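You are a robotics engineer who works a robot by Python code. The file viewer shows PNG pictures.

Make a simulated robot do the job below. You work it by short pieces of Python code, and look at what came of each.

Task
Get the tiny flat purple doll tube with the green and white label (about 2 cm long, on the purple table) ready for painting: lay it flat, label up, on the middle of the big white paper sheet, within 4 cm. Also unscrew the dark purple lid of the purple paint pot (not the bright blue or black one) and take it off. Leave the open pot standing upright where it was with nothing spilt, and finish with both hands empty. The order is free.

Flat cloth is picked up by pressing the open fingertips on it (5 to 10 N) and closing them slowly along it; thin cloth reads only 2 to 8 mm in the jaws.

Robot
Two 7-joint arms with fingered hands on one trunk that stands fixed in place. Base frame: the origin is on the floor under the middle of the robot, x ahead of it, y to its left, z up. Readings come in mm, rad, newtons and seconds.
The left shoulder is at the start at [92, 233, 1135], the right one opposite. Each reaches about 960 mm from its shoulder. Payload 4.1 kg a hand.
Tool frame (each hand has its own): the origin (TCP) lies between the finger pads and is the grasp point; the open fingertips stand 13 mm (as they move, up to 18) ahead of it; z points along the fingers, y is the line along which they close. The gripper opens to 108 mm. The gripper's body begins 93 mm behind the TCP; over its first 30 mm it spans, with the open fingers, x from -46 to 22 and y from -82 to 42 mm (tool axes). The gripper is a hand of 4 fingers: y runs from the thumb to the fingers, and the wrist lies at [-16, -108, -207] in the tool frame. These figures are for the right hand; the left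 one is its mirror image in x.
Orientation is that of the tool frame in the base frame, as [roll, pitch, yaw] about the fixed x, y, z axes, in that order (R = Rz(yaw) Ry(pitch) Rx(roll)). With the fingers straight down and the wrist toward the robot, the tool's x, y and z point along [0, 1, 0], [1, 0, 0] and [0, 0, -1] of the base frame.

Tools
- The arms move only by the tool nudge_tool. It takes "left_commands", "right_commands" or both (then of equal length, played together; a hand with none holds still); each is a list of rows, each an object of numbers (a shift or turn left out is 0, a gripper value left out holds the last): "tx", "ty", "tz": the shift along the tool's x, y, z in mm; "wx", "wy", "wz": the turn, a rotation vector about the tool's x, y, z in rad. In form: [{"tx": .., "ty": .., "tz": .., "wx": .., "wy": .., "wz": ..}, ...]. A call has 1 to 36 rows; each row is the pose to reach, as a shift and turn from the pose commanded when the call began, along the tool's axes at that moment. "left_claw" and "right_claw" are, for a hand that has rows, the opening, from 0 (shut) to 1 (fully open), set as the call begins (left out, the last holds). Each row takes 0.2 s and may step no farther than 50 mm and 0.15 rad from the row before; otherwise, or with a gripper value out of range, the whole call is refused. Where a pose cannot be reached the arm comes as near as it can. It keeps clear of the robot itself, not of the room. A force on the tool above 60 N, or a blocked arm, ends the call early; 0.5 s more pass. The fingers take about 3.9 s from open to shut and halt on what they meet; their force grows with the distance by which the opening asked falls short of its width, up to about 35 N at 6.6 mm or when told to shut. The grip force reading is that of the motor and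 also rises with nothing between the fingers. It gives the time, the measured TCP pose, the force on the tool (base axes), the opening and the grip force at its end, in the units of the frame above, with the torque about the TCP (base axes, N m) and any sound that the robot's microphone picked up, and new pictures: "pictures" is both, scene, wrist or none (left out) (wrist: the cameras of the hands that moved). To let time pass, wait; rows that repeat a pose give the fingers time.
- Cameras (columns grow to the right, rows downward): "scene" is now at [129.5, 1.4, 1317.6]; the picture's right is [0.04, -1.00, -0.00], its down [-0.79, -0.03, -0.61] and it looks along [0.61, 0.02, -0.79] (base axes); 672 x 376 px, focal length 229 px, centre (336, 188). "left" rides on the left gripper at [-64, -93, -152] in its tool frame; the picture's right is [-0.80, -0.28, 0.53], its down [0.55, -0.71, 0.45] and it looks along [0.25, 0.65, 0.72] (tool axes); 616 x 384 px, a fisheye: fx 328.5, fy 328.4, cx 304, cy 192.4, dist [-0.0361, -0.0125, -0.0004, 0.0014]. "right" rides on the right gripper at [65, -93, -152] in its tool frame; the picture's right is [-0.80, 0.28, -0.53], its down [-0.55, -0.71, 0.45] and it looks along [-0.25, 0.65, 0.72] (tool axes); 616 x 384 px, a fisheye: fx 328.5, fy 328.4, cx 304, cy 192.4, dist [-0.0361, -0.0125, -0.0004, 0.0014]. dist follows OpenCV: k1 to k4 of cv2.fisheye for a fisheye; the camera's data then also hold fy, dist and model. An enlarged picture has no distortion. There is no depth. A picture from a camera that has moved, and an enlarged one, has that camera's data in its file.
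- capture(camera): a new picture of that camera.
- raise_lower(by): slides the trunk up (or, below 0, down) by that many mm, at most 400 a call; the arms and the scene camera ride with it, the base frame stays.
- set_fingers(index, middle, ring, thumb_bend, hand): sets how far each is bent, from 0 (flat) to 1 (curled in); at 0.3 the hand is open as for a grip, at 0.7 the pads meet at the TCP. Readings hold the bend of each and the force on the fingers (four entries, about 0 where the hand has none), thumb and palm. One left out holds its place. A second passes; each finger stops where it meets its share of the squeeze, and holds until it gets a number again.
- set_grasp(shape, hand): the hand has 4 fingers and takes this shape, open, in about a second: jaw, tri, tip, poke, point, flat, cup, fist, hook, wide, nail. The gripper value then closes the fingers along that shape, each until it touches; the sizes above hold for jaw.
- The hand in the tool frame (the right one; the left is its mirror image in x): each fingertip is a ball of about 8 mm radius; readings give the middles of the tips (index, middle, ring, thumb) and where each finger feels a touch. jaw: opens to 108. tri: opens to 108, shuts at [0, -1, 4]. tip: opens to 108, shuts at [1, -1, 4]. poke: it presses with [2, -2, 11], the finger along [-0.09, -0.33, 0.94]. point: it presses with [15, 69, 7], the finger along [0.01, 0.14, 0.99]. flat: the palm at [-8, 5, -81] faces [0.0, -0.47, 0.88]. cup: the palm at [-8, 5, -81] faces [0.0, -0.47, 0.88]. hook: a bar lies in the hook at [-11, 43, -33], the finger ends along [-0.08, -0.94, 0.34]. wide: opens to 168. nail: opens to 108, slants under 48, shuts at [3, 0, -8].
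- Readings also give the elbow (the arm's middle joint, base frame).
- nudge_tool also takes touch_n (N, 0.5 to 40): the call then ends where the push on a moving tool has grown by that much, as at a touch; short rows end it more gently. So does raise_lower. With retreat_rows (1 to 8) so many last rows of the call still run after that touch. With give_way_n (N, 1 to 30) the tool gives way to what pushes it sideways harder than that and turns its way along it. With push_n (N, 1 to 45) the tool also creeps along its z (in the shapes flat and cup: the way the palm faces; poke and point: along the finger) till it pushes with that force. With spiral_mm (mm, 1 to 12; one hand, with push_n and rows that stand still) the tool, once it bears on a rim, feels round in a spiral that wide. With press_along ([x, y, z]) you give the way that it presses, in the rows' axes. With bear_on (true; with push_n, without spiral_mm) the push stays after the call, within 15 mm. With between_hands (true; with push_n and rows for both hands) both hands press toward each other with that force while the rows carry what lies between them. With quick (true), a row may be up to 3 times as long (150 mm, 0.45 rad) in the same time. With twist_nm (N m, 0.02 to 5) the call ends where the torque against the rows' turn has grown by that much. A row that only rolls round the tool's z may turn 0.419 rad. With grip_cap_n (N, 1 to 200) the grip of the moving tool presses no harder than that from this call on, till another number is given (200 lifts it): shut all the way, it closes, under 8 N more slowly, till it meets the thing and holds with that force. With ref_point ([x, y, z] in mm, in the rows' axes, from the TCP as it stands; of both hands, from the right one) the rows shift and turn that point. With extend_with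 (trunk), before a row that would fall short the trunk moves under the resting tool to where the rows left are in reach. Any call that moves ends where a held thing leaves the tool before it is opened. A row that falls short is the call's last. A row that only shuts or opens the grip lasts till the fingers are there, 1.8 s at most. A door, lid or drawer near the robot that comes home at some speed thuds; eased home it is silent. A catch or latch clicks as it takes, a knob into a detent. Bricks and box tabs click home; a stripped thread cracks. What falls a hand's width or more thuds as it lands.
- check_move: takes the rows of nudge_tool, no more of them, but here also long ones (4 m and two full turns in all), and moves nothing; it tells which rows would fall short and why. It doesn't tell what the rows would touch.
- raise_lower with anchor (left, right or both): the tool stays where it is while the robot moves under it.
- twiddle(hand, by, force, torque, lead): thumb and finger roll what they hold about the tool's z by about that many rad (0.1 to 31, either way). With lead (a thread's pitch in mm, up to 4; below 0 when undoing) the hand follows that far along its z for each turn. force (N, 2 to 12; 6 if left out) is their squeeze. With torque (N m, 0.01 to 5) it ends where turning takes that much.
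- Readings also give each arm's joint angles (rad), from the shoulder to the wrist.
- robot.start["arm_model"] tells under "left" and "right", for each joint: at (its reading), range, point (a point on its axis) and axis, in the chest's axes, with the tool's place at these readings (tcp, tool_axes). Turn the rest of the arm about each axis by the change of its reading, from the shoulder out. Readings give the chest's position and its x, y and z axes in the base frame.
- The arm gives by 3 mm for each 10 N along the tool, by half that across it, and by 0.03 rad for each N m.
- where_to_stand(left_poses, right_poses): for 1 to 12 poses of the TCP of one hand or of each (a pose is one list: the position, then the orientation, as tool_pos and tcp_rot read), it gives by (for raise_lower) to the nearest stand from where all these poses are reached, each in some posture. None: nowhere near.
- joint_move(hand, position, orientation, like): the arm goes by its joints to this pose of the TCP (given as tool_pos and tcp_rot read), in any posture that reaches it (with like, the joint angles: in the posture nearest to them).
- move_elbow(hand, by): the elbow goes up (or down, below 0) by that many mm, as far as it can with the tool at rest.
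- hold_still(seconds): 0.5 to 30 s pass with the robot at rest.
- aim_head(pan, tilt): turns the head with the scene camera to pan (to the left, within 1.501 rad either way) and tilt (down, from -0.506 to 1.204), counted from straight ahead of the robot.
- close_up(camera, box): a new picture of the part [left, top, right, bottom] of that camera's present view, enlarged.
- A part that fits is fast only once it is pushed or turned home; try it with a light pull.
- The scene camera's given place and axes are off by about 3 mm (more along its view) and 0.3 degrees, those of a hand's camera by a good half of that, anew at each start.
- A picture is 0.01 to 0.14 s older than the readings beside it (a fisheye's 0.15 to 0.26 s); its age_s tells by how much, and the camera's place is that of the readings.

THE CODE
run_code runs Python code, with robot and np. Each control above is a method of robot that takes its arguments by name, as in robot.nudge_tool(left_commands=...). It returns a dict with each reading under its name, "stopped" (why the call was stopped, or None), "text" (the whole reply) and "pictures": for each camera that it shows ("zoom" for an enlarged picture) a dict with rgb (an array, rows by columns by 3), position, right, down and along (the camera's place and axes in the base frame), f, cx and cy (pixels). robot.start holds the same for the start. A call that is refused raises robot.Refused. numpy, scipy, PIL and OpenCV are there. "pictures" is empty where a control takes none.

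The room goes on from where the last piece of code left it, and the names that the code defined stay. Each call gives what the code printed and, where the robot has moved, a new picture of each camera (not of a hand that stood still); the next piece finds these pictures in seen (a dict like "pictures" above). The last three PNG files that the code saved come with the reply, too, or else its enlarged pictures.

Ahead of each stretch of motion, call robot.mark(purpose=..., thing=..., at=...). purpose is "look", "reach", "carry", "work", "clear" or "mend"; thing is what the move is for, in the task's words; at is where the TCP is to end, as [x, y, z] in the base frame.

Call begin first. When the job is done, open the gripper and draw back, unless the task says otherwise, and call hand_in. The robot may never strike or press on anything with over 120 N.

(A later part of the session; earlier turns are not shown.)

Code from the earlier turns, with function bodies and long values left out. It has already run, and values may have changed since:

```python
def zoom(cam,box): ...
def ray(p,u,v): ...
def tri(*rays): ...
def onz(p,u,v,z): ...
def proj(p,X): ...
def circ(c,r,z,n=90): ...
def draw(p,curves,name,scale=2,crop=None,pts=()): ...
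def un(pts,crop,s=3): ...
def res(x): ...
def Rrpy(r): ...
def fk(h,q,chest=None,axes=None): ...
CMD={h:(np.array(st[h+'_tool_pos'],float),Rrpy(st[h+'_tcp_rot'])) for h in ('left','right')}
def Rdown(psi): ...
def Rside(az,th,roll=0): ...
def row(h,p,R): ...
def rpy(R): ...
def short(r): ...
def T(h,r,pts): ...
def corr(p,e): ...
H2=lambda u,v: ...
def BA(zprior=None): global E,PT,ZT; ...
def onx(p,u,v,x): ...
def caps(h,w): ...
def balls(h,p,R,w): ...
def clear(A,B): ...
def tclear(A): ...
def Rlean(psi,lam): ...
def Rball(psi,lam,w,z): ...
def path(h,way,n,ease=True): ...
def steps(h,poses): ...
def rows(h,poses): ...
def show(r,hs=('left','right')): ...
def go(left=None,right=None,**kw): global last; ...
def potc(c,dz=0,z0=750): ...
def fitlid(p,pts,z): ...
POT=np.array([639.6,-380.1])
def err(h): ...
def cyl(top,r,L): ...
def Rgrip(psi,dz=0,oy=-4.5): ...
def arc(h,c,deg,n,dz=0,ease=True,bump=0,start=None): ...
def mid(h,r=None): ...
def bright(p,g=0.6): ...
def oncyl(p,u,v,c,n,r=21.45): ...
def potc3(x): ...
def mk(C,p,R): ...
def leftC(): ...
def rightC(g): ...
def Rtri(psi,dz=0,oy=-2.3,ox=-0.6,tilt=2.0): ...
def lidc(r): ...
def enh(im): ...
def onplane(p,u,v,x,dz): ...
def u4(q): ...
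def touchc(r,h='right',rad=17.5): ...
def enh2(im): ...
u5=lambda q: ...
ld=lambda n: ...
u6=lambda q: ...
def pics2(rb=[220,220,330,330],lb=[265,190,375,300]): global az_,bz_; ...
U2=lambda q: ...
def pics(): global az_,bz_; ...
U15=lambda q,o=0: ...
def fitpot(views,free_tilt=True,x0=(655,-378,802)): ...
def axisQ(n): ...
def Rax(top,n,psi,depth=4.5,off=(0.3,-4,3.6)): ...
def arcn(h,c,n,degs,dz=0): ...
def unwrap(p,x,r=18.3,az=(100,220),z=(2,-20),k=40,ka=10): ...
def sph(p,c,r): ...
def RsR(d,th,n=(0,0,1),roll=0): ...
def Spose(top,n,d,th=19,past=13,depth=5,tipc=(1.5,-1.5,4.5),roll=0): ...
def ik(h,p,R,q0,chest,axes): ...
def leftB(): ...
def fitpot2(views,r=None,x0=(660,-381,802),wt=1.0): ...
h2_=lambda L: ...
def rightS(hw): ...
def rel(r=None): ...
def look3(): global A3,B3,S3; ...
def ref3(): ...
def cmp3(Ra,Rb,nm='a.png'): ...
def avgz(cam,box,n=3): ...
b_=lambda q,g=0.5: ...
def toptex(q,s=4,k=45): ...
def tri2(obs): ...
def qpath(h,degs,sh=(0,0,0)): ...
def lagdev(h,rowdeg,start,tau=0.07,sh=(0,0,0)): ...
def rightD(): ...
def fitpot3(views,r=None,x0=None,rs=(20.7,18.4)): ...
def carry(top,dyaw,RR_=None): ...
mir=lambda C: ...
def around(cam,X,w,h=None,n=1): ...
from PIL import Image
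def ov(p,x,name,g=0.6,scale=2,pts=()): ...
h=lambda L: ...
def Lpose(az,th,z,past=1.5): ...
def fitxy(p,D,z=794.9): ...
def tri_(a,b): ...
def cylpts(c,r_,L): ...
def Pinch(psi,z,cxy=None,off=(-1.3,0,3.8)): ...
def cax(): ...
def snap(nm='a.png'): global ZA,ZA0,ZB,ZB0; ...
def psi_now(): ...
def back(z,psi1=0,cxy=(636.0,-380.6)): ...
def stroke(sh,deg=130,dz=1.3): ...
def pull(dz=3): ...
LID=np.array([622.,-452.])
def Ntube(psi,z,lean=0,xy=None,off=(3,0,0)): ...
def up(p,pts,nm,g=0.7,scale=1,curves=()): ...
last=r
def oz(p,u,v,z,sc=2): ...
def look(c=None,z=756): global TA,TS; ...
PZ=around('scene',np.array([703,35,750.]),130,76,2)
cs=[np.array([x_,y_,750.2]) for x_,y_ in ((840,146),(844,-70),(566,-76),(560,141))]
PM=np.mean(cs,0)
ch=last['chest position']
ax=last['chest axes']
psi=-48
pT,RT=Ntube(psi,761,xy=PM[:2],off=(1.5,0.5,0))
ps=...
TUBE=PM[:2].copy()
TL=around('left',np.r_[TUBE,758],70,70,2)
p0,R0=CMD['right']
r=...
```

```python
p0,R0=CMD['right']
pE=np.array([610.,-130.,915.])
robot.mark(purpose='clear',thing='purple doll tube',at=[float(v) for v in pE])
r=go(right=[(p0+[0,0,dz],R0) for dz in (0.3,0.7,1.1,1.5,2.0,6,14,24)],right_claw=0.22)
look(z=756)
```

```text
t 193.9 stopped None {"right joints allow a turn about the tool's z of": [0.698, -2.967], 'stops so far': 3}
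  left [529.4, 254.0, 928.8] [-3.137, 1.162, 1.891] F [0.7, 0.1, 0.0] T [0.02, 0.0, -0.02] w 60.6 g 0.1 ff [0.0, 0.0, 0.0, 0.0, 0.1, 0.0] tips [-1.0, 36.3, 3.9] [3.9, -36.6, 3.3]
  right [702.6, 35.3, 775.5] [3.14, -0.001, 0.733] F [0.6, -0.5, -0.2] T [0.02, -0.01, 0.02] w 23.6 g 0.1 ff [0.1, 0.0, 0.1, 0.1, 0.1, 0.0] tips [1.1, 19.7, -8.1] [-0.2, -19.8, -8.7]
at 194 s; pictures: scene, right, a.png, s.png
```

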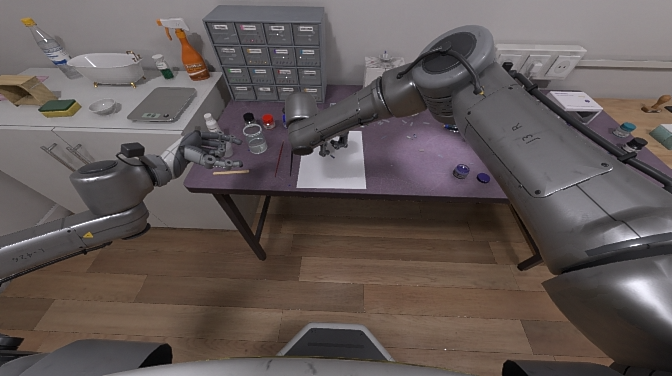

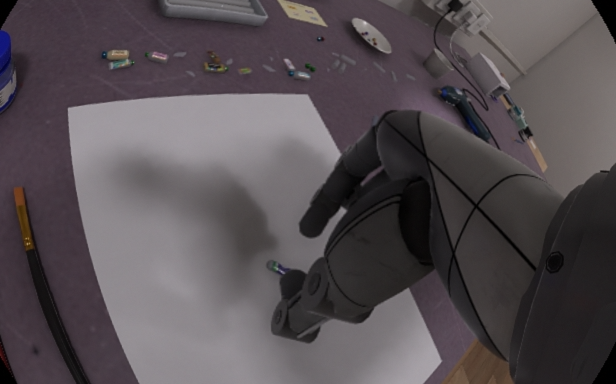

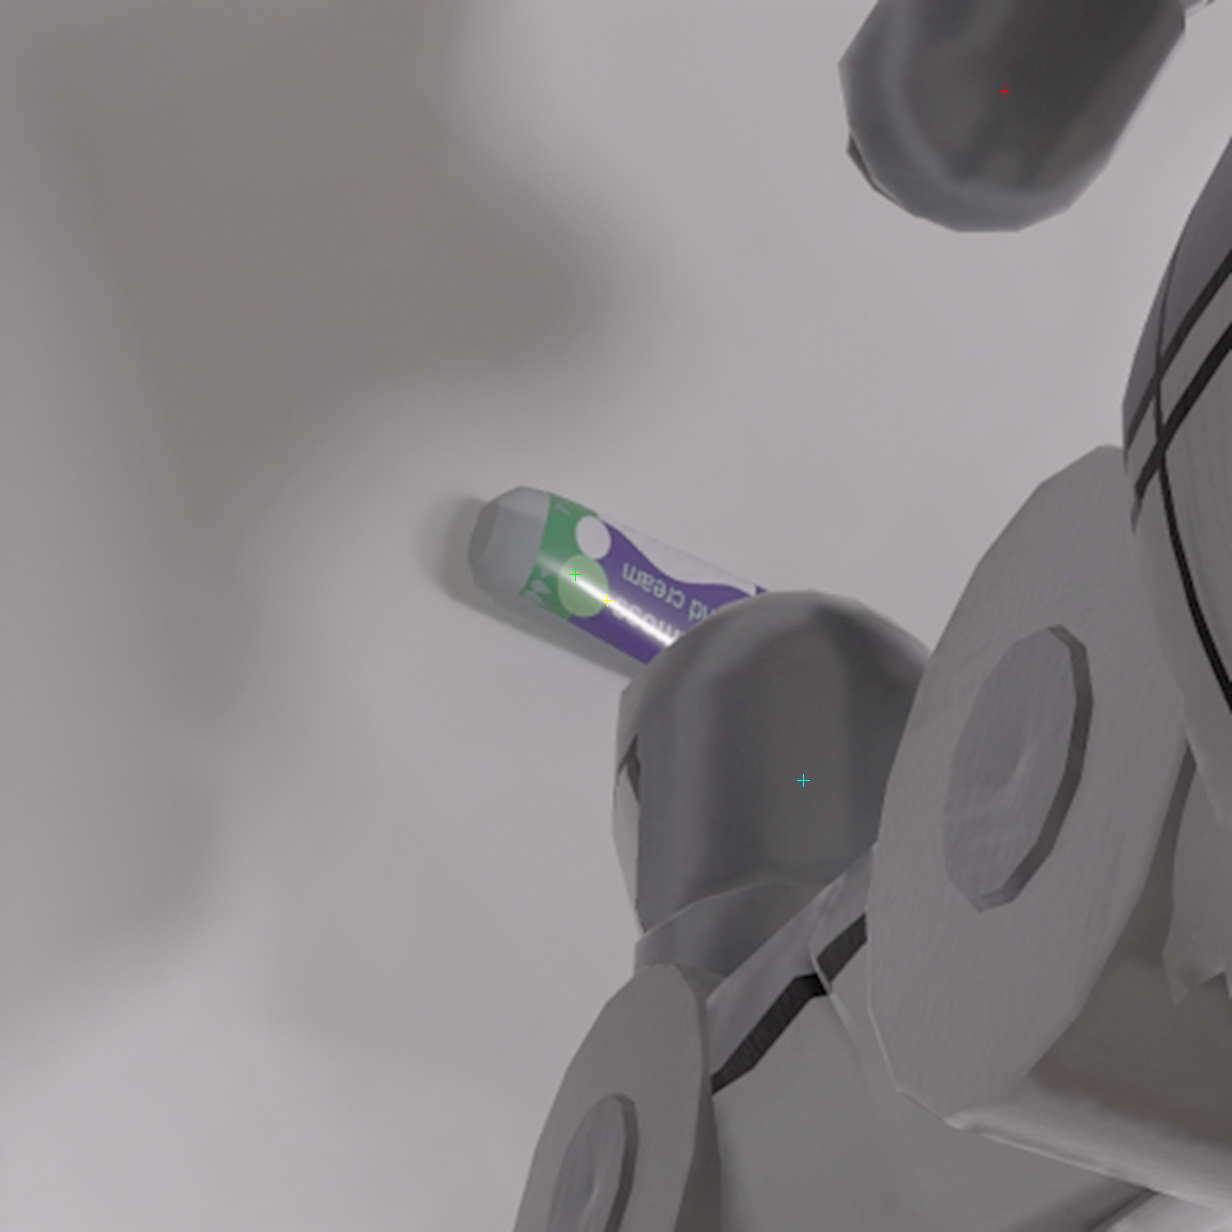

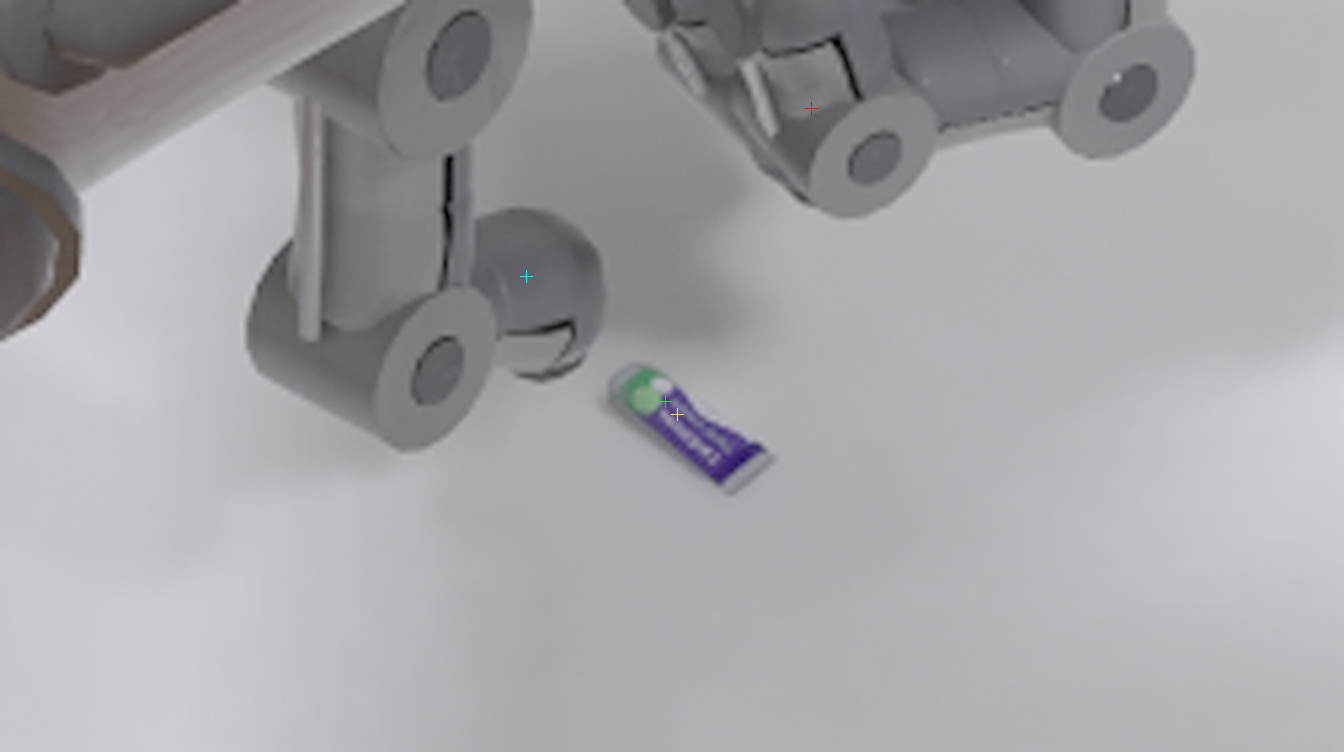

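```python
p0,R0=CMD['right']
ps=path('right',[(p0+[-10,-18,55],Rdown(-42)),(pE,Rdown(-10))],13)
print(steps('right',ps));assert not short(robot.check_move(right_commands=rows('right',ps)))
r=go(right=ps,right_claw=0.8)
F1=around('scene',np.array([703,35,750.]),130,76,2);up(F1,cs,'f1.png',scale=2,g=1)
F2=around('scene',np.r_[LID+[5,30],765],70,45,2);up(F2,[],'f2.png',scale=2,curves=[np.r_[POT[0],POT[1],752.7]+circ([0,0],21.45,0)])
S1=robot.capture(camera='scene')['pictures']['scene']['rgb'];S0=robot.start['pictures']['scene']['rgb']
Image.fromarray(np.vstack([S0[:230],S1[:230]])).resize((1680,1150),Image.BICUBIC).save('f3.png')
```

```text
(np.float64(23.861947635091525), np.float64(0.07035353940046038))
t 197.0 stopped None {"right joints allow a turn about the tool's z of": [2.269, -1.047], 'stops so far': 3}
  left [528.4, 253.2, 929.6] [-3.141, 1.162, 1.887] F [-0.3, 0.7, -0.2] T [0.0, -0.02, -0.01] w 60.6 g 0.0 ff [0.1, 0.0, 0.0, 0.0, 0.0, 0.0] tips [-1.0, 36.3, 3.9] [3.9, -36.6, 3.3]
  right [608.2, -130.6, 915.6] [-3.137, 0.002, 1.394] F [0.4, -0.2, 0.0] T [0.03, 0.01, -0.02] w 85.7 g 0.0 ff [0.0, 0.1, 0.0, 0.1, 0.0, 0.0] tips [0.7, 51.2, 4.3] [-5.6, -50.8, 3.0]
at 197 s; pictures: scene, right, f1.png, f2.png, f3.png
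```

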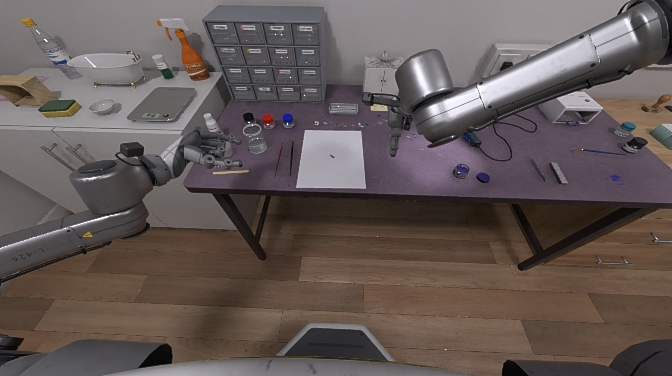

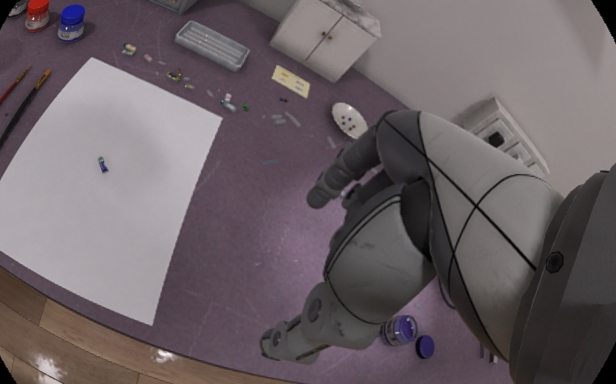

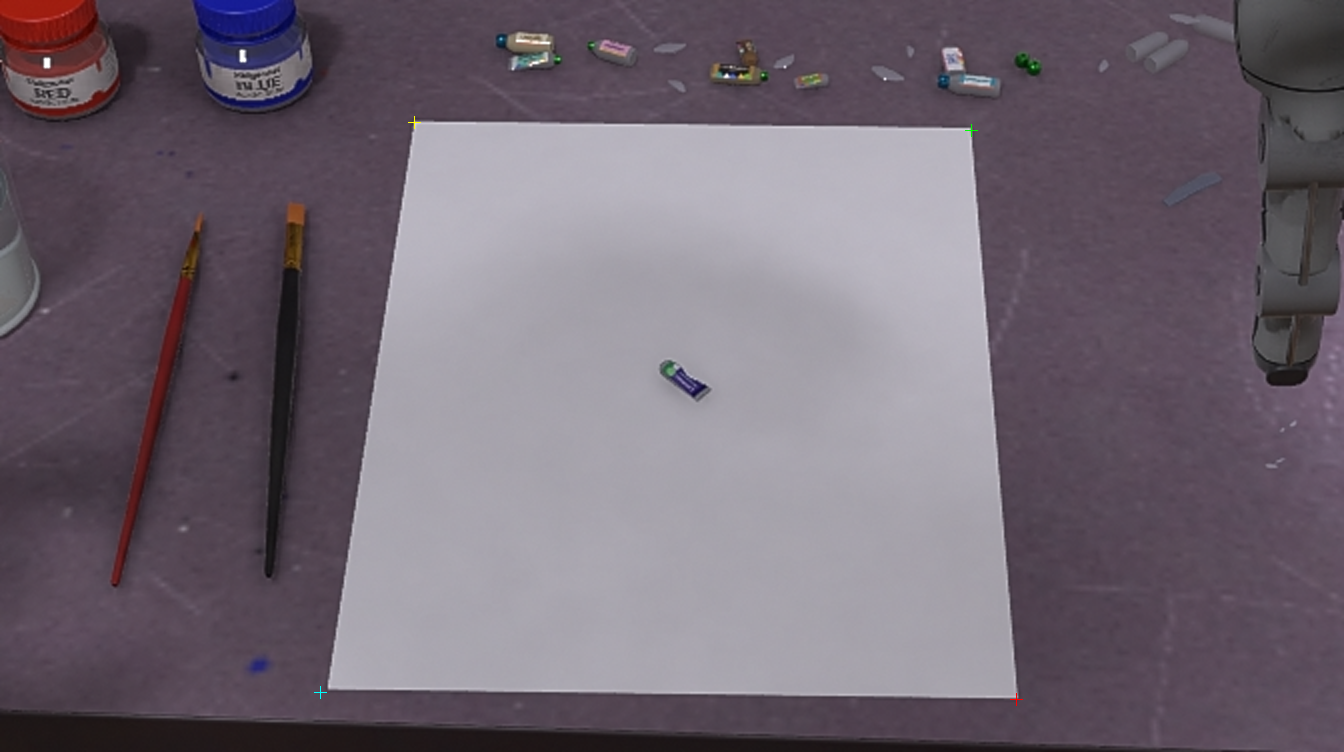

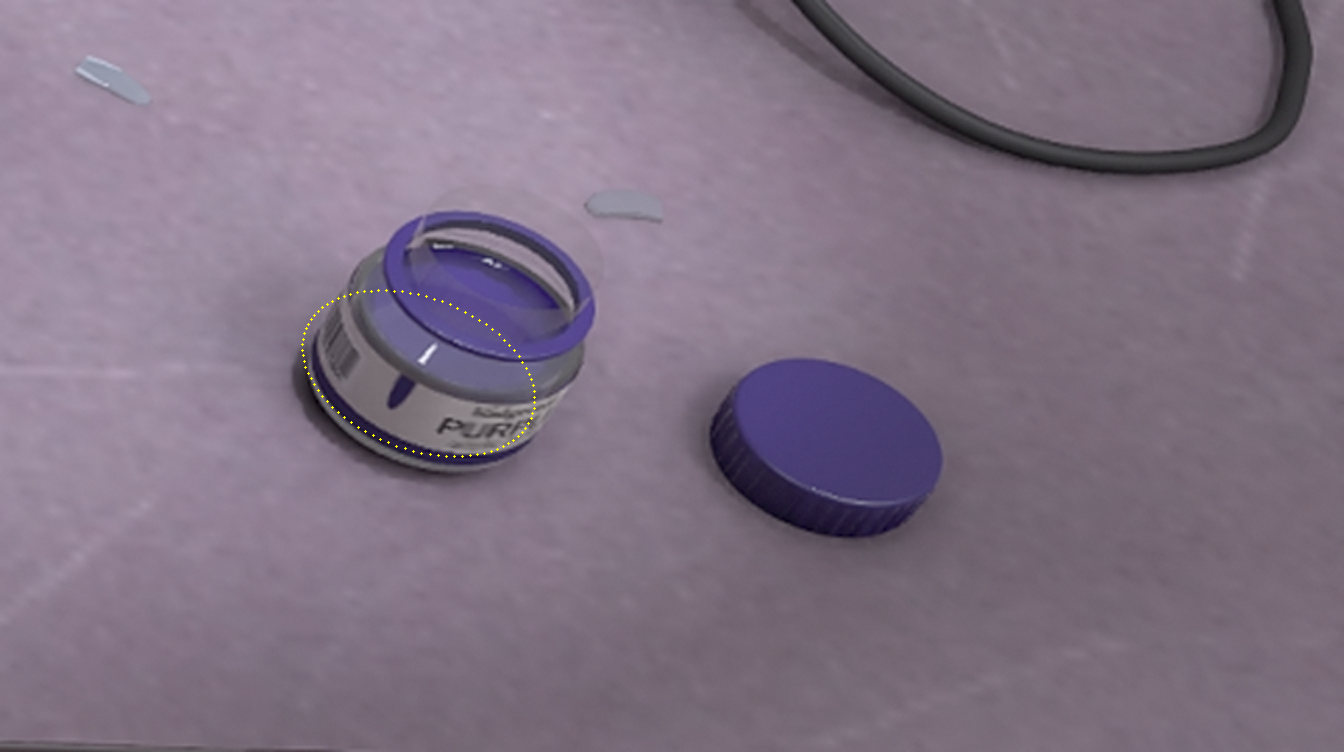

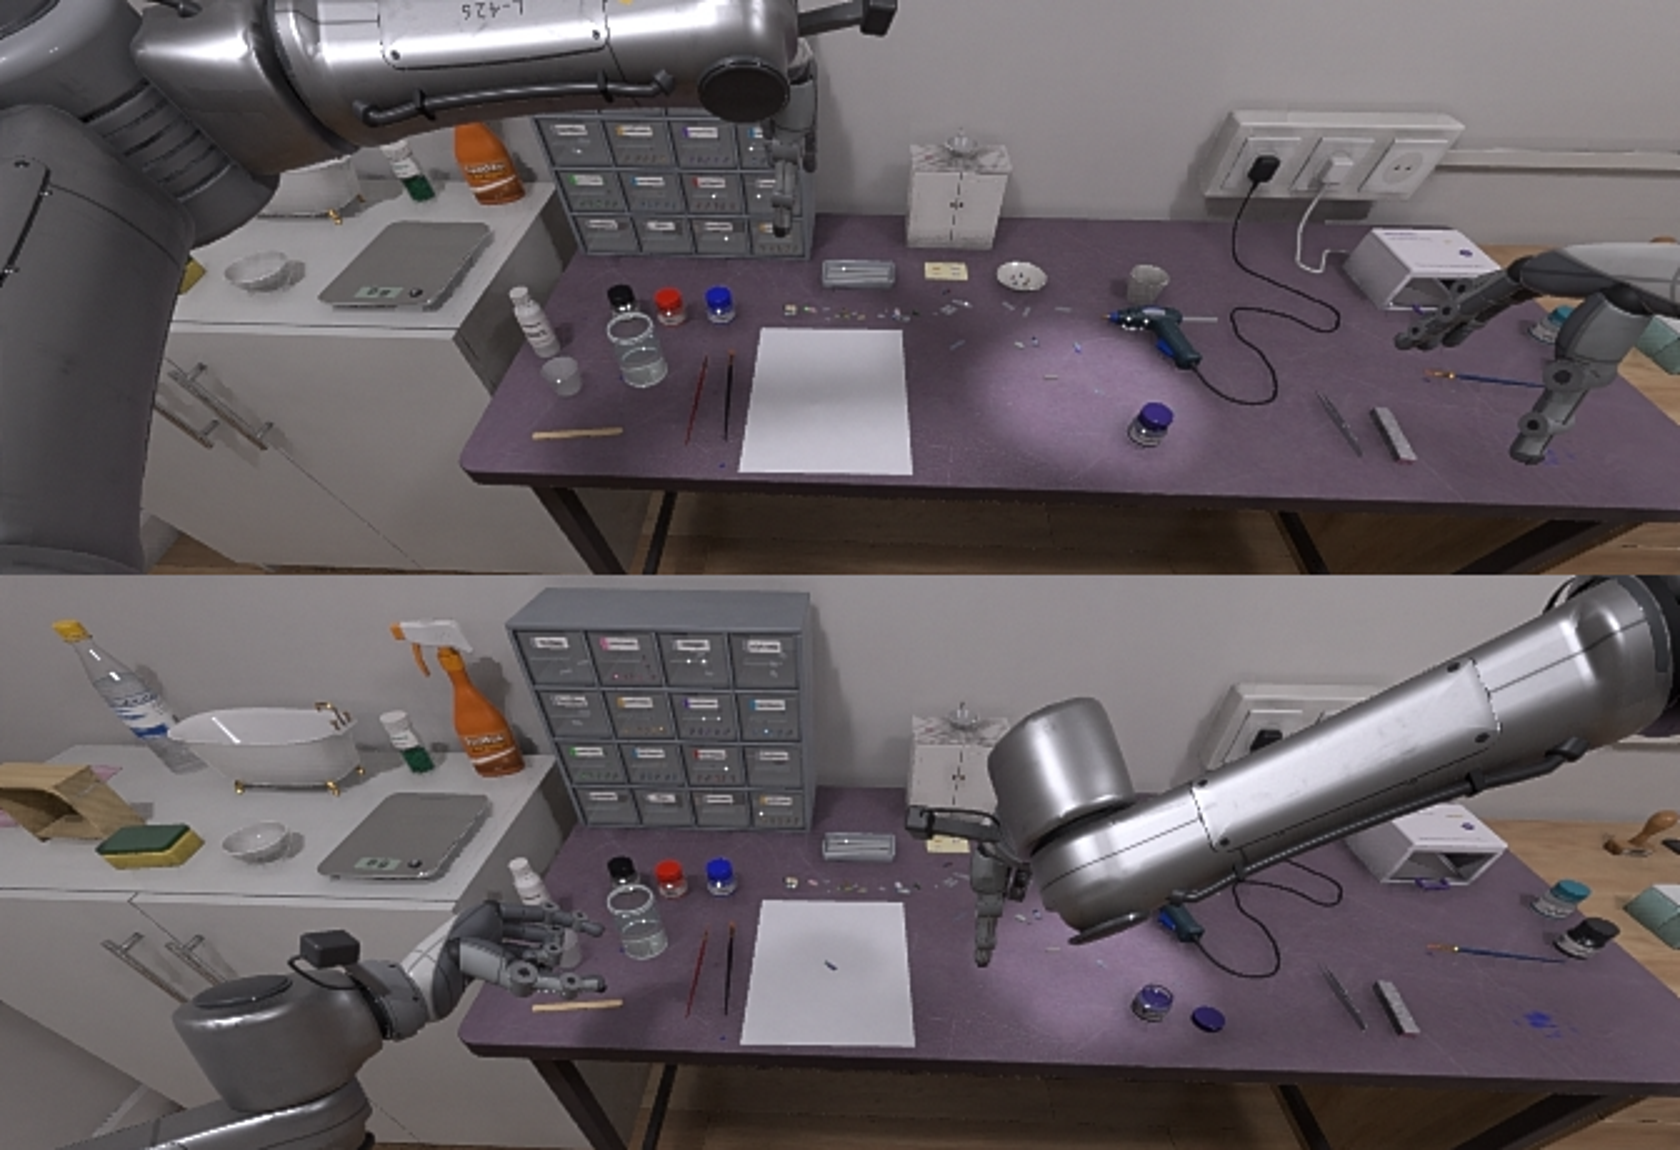

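Request:
hand_in()

```text
Handed in.
```

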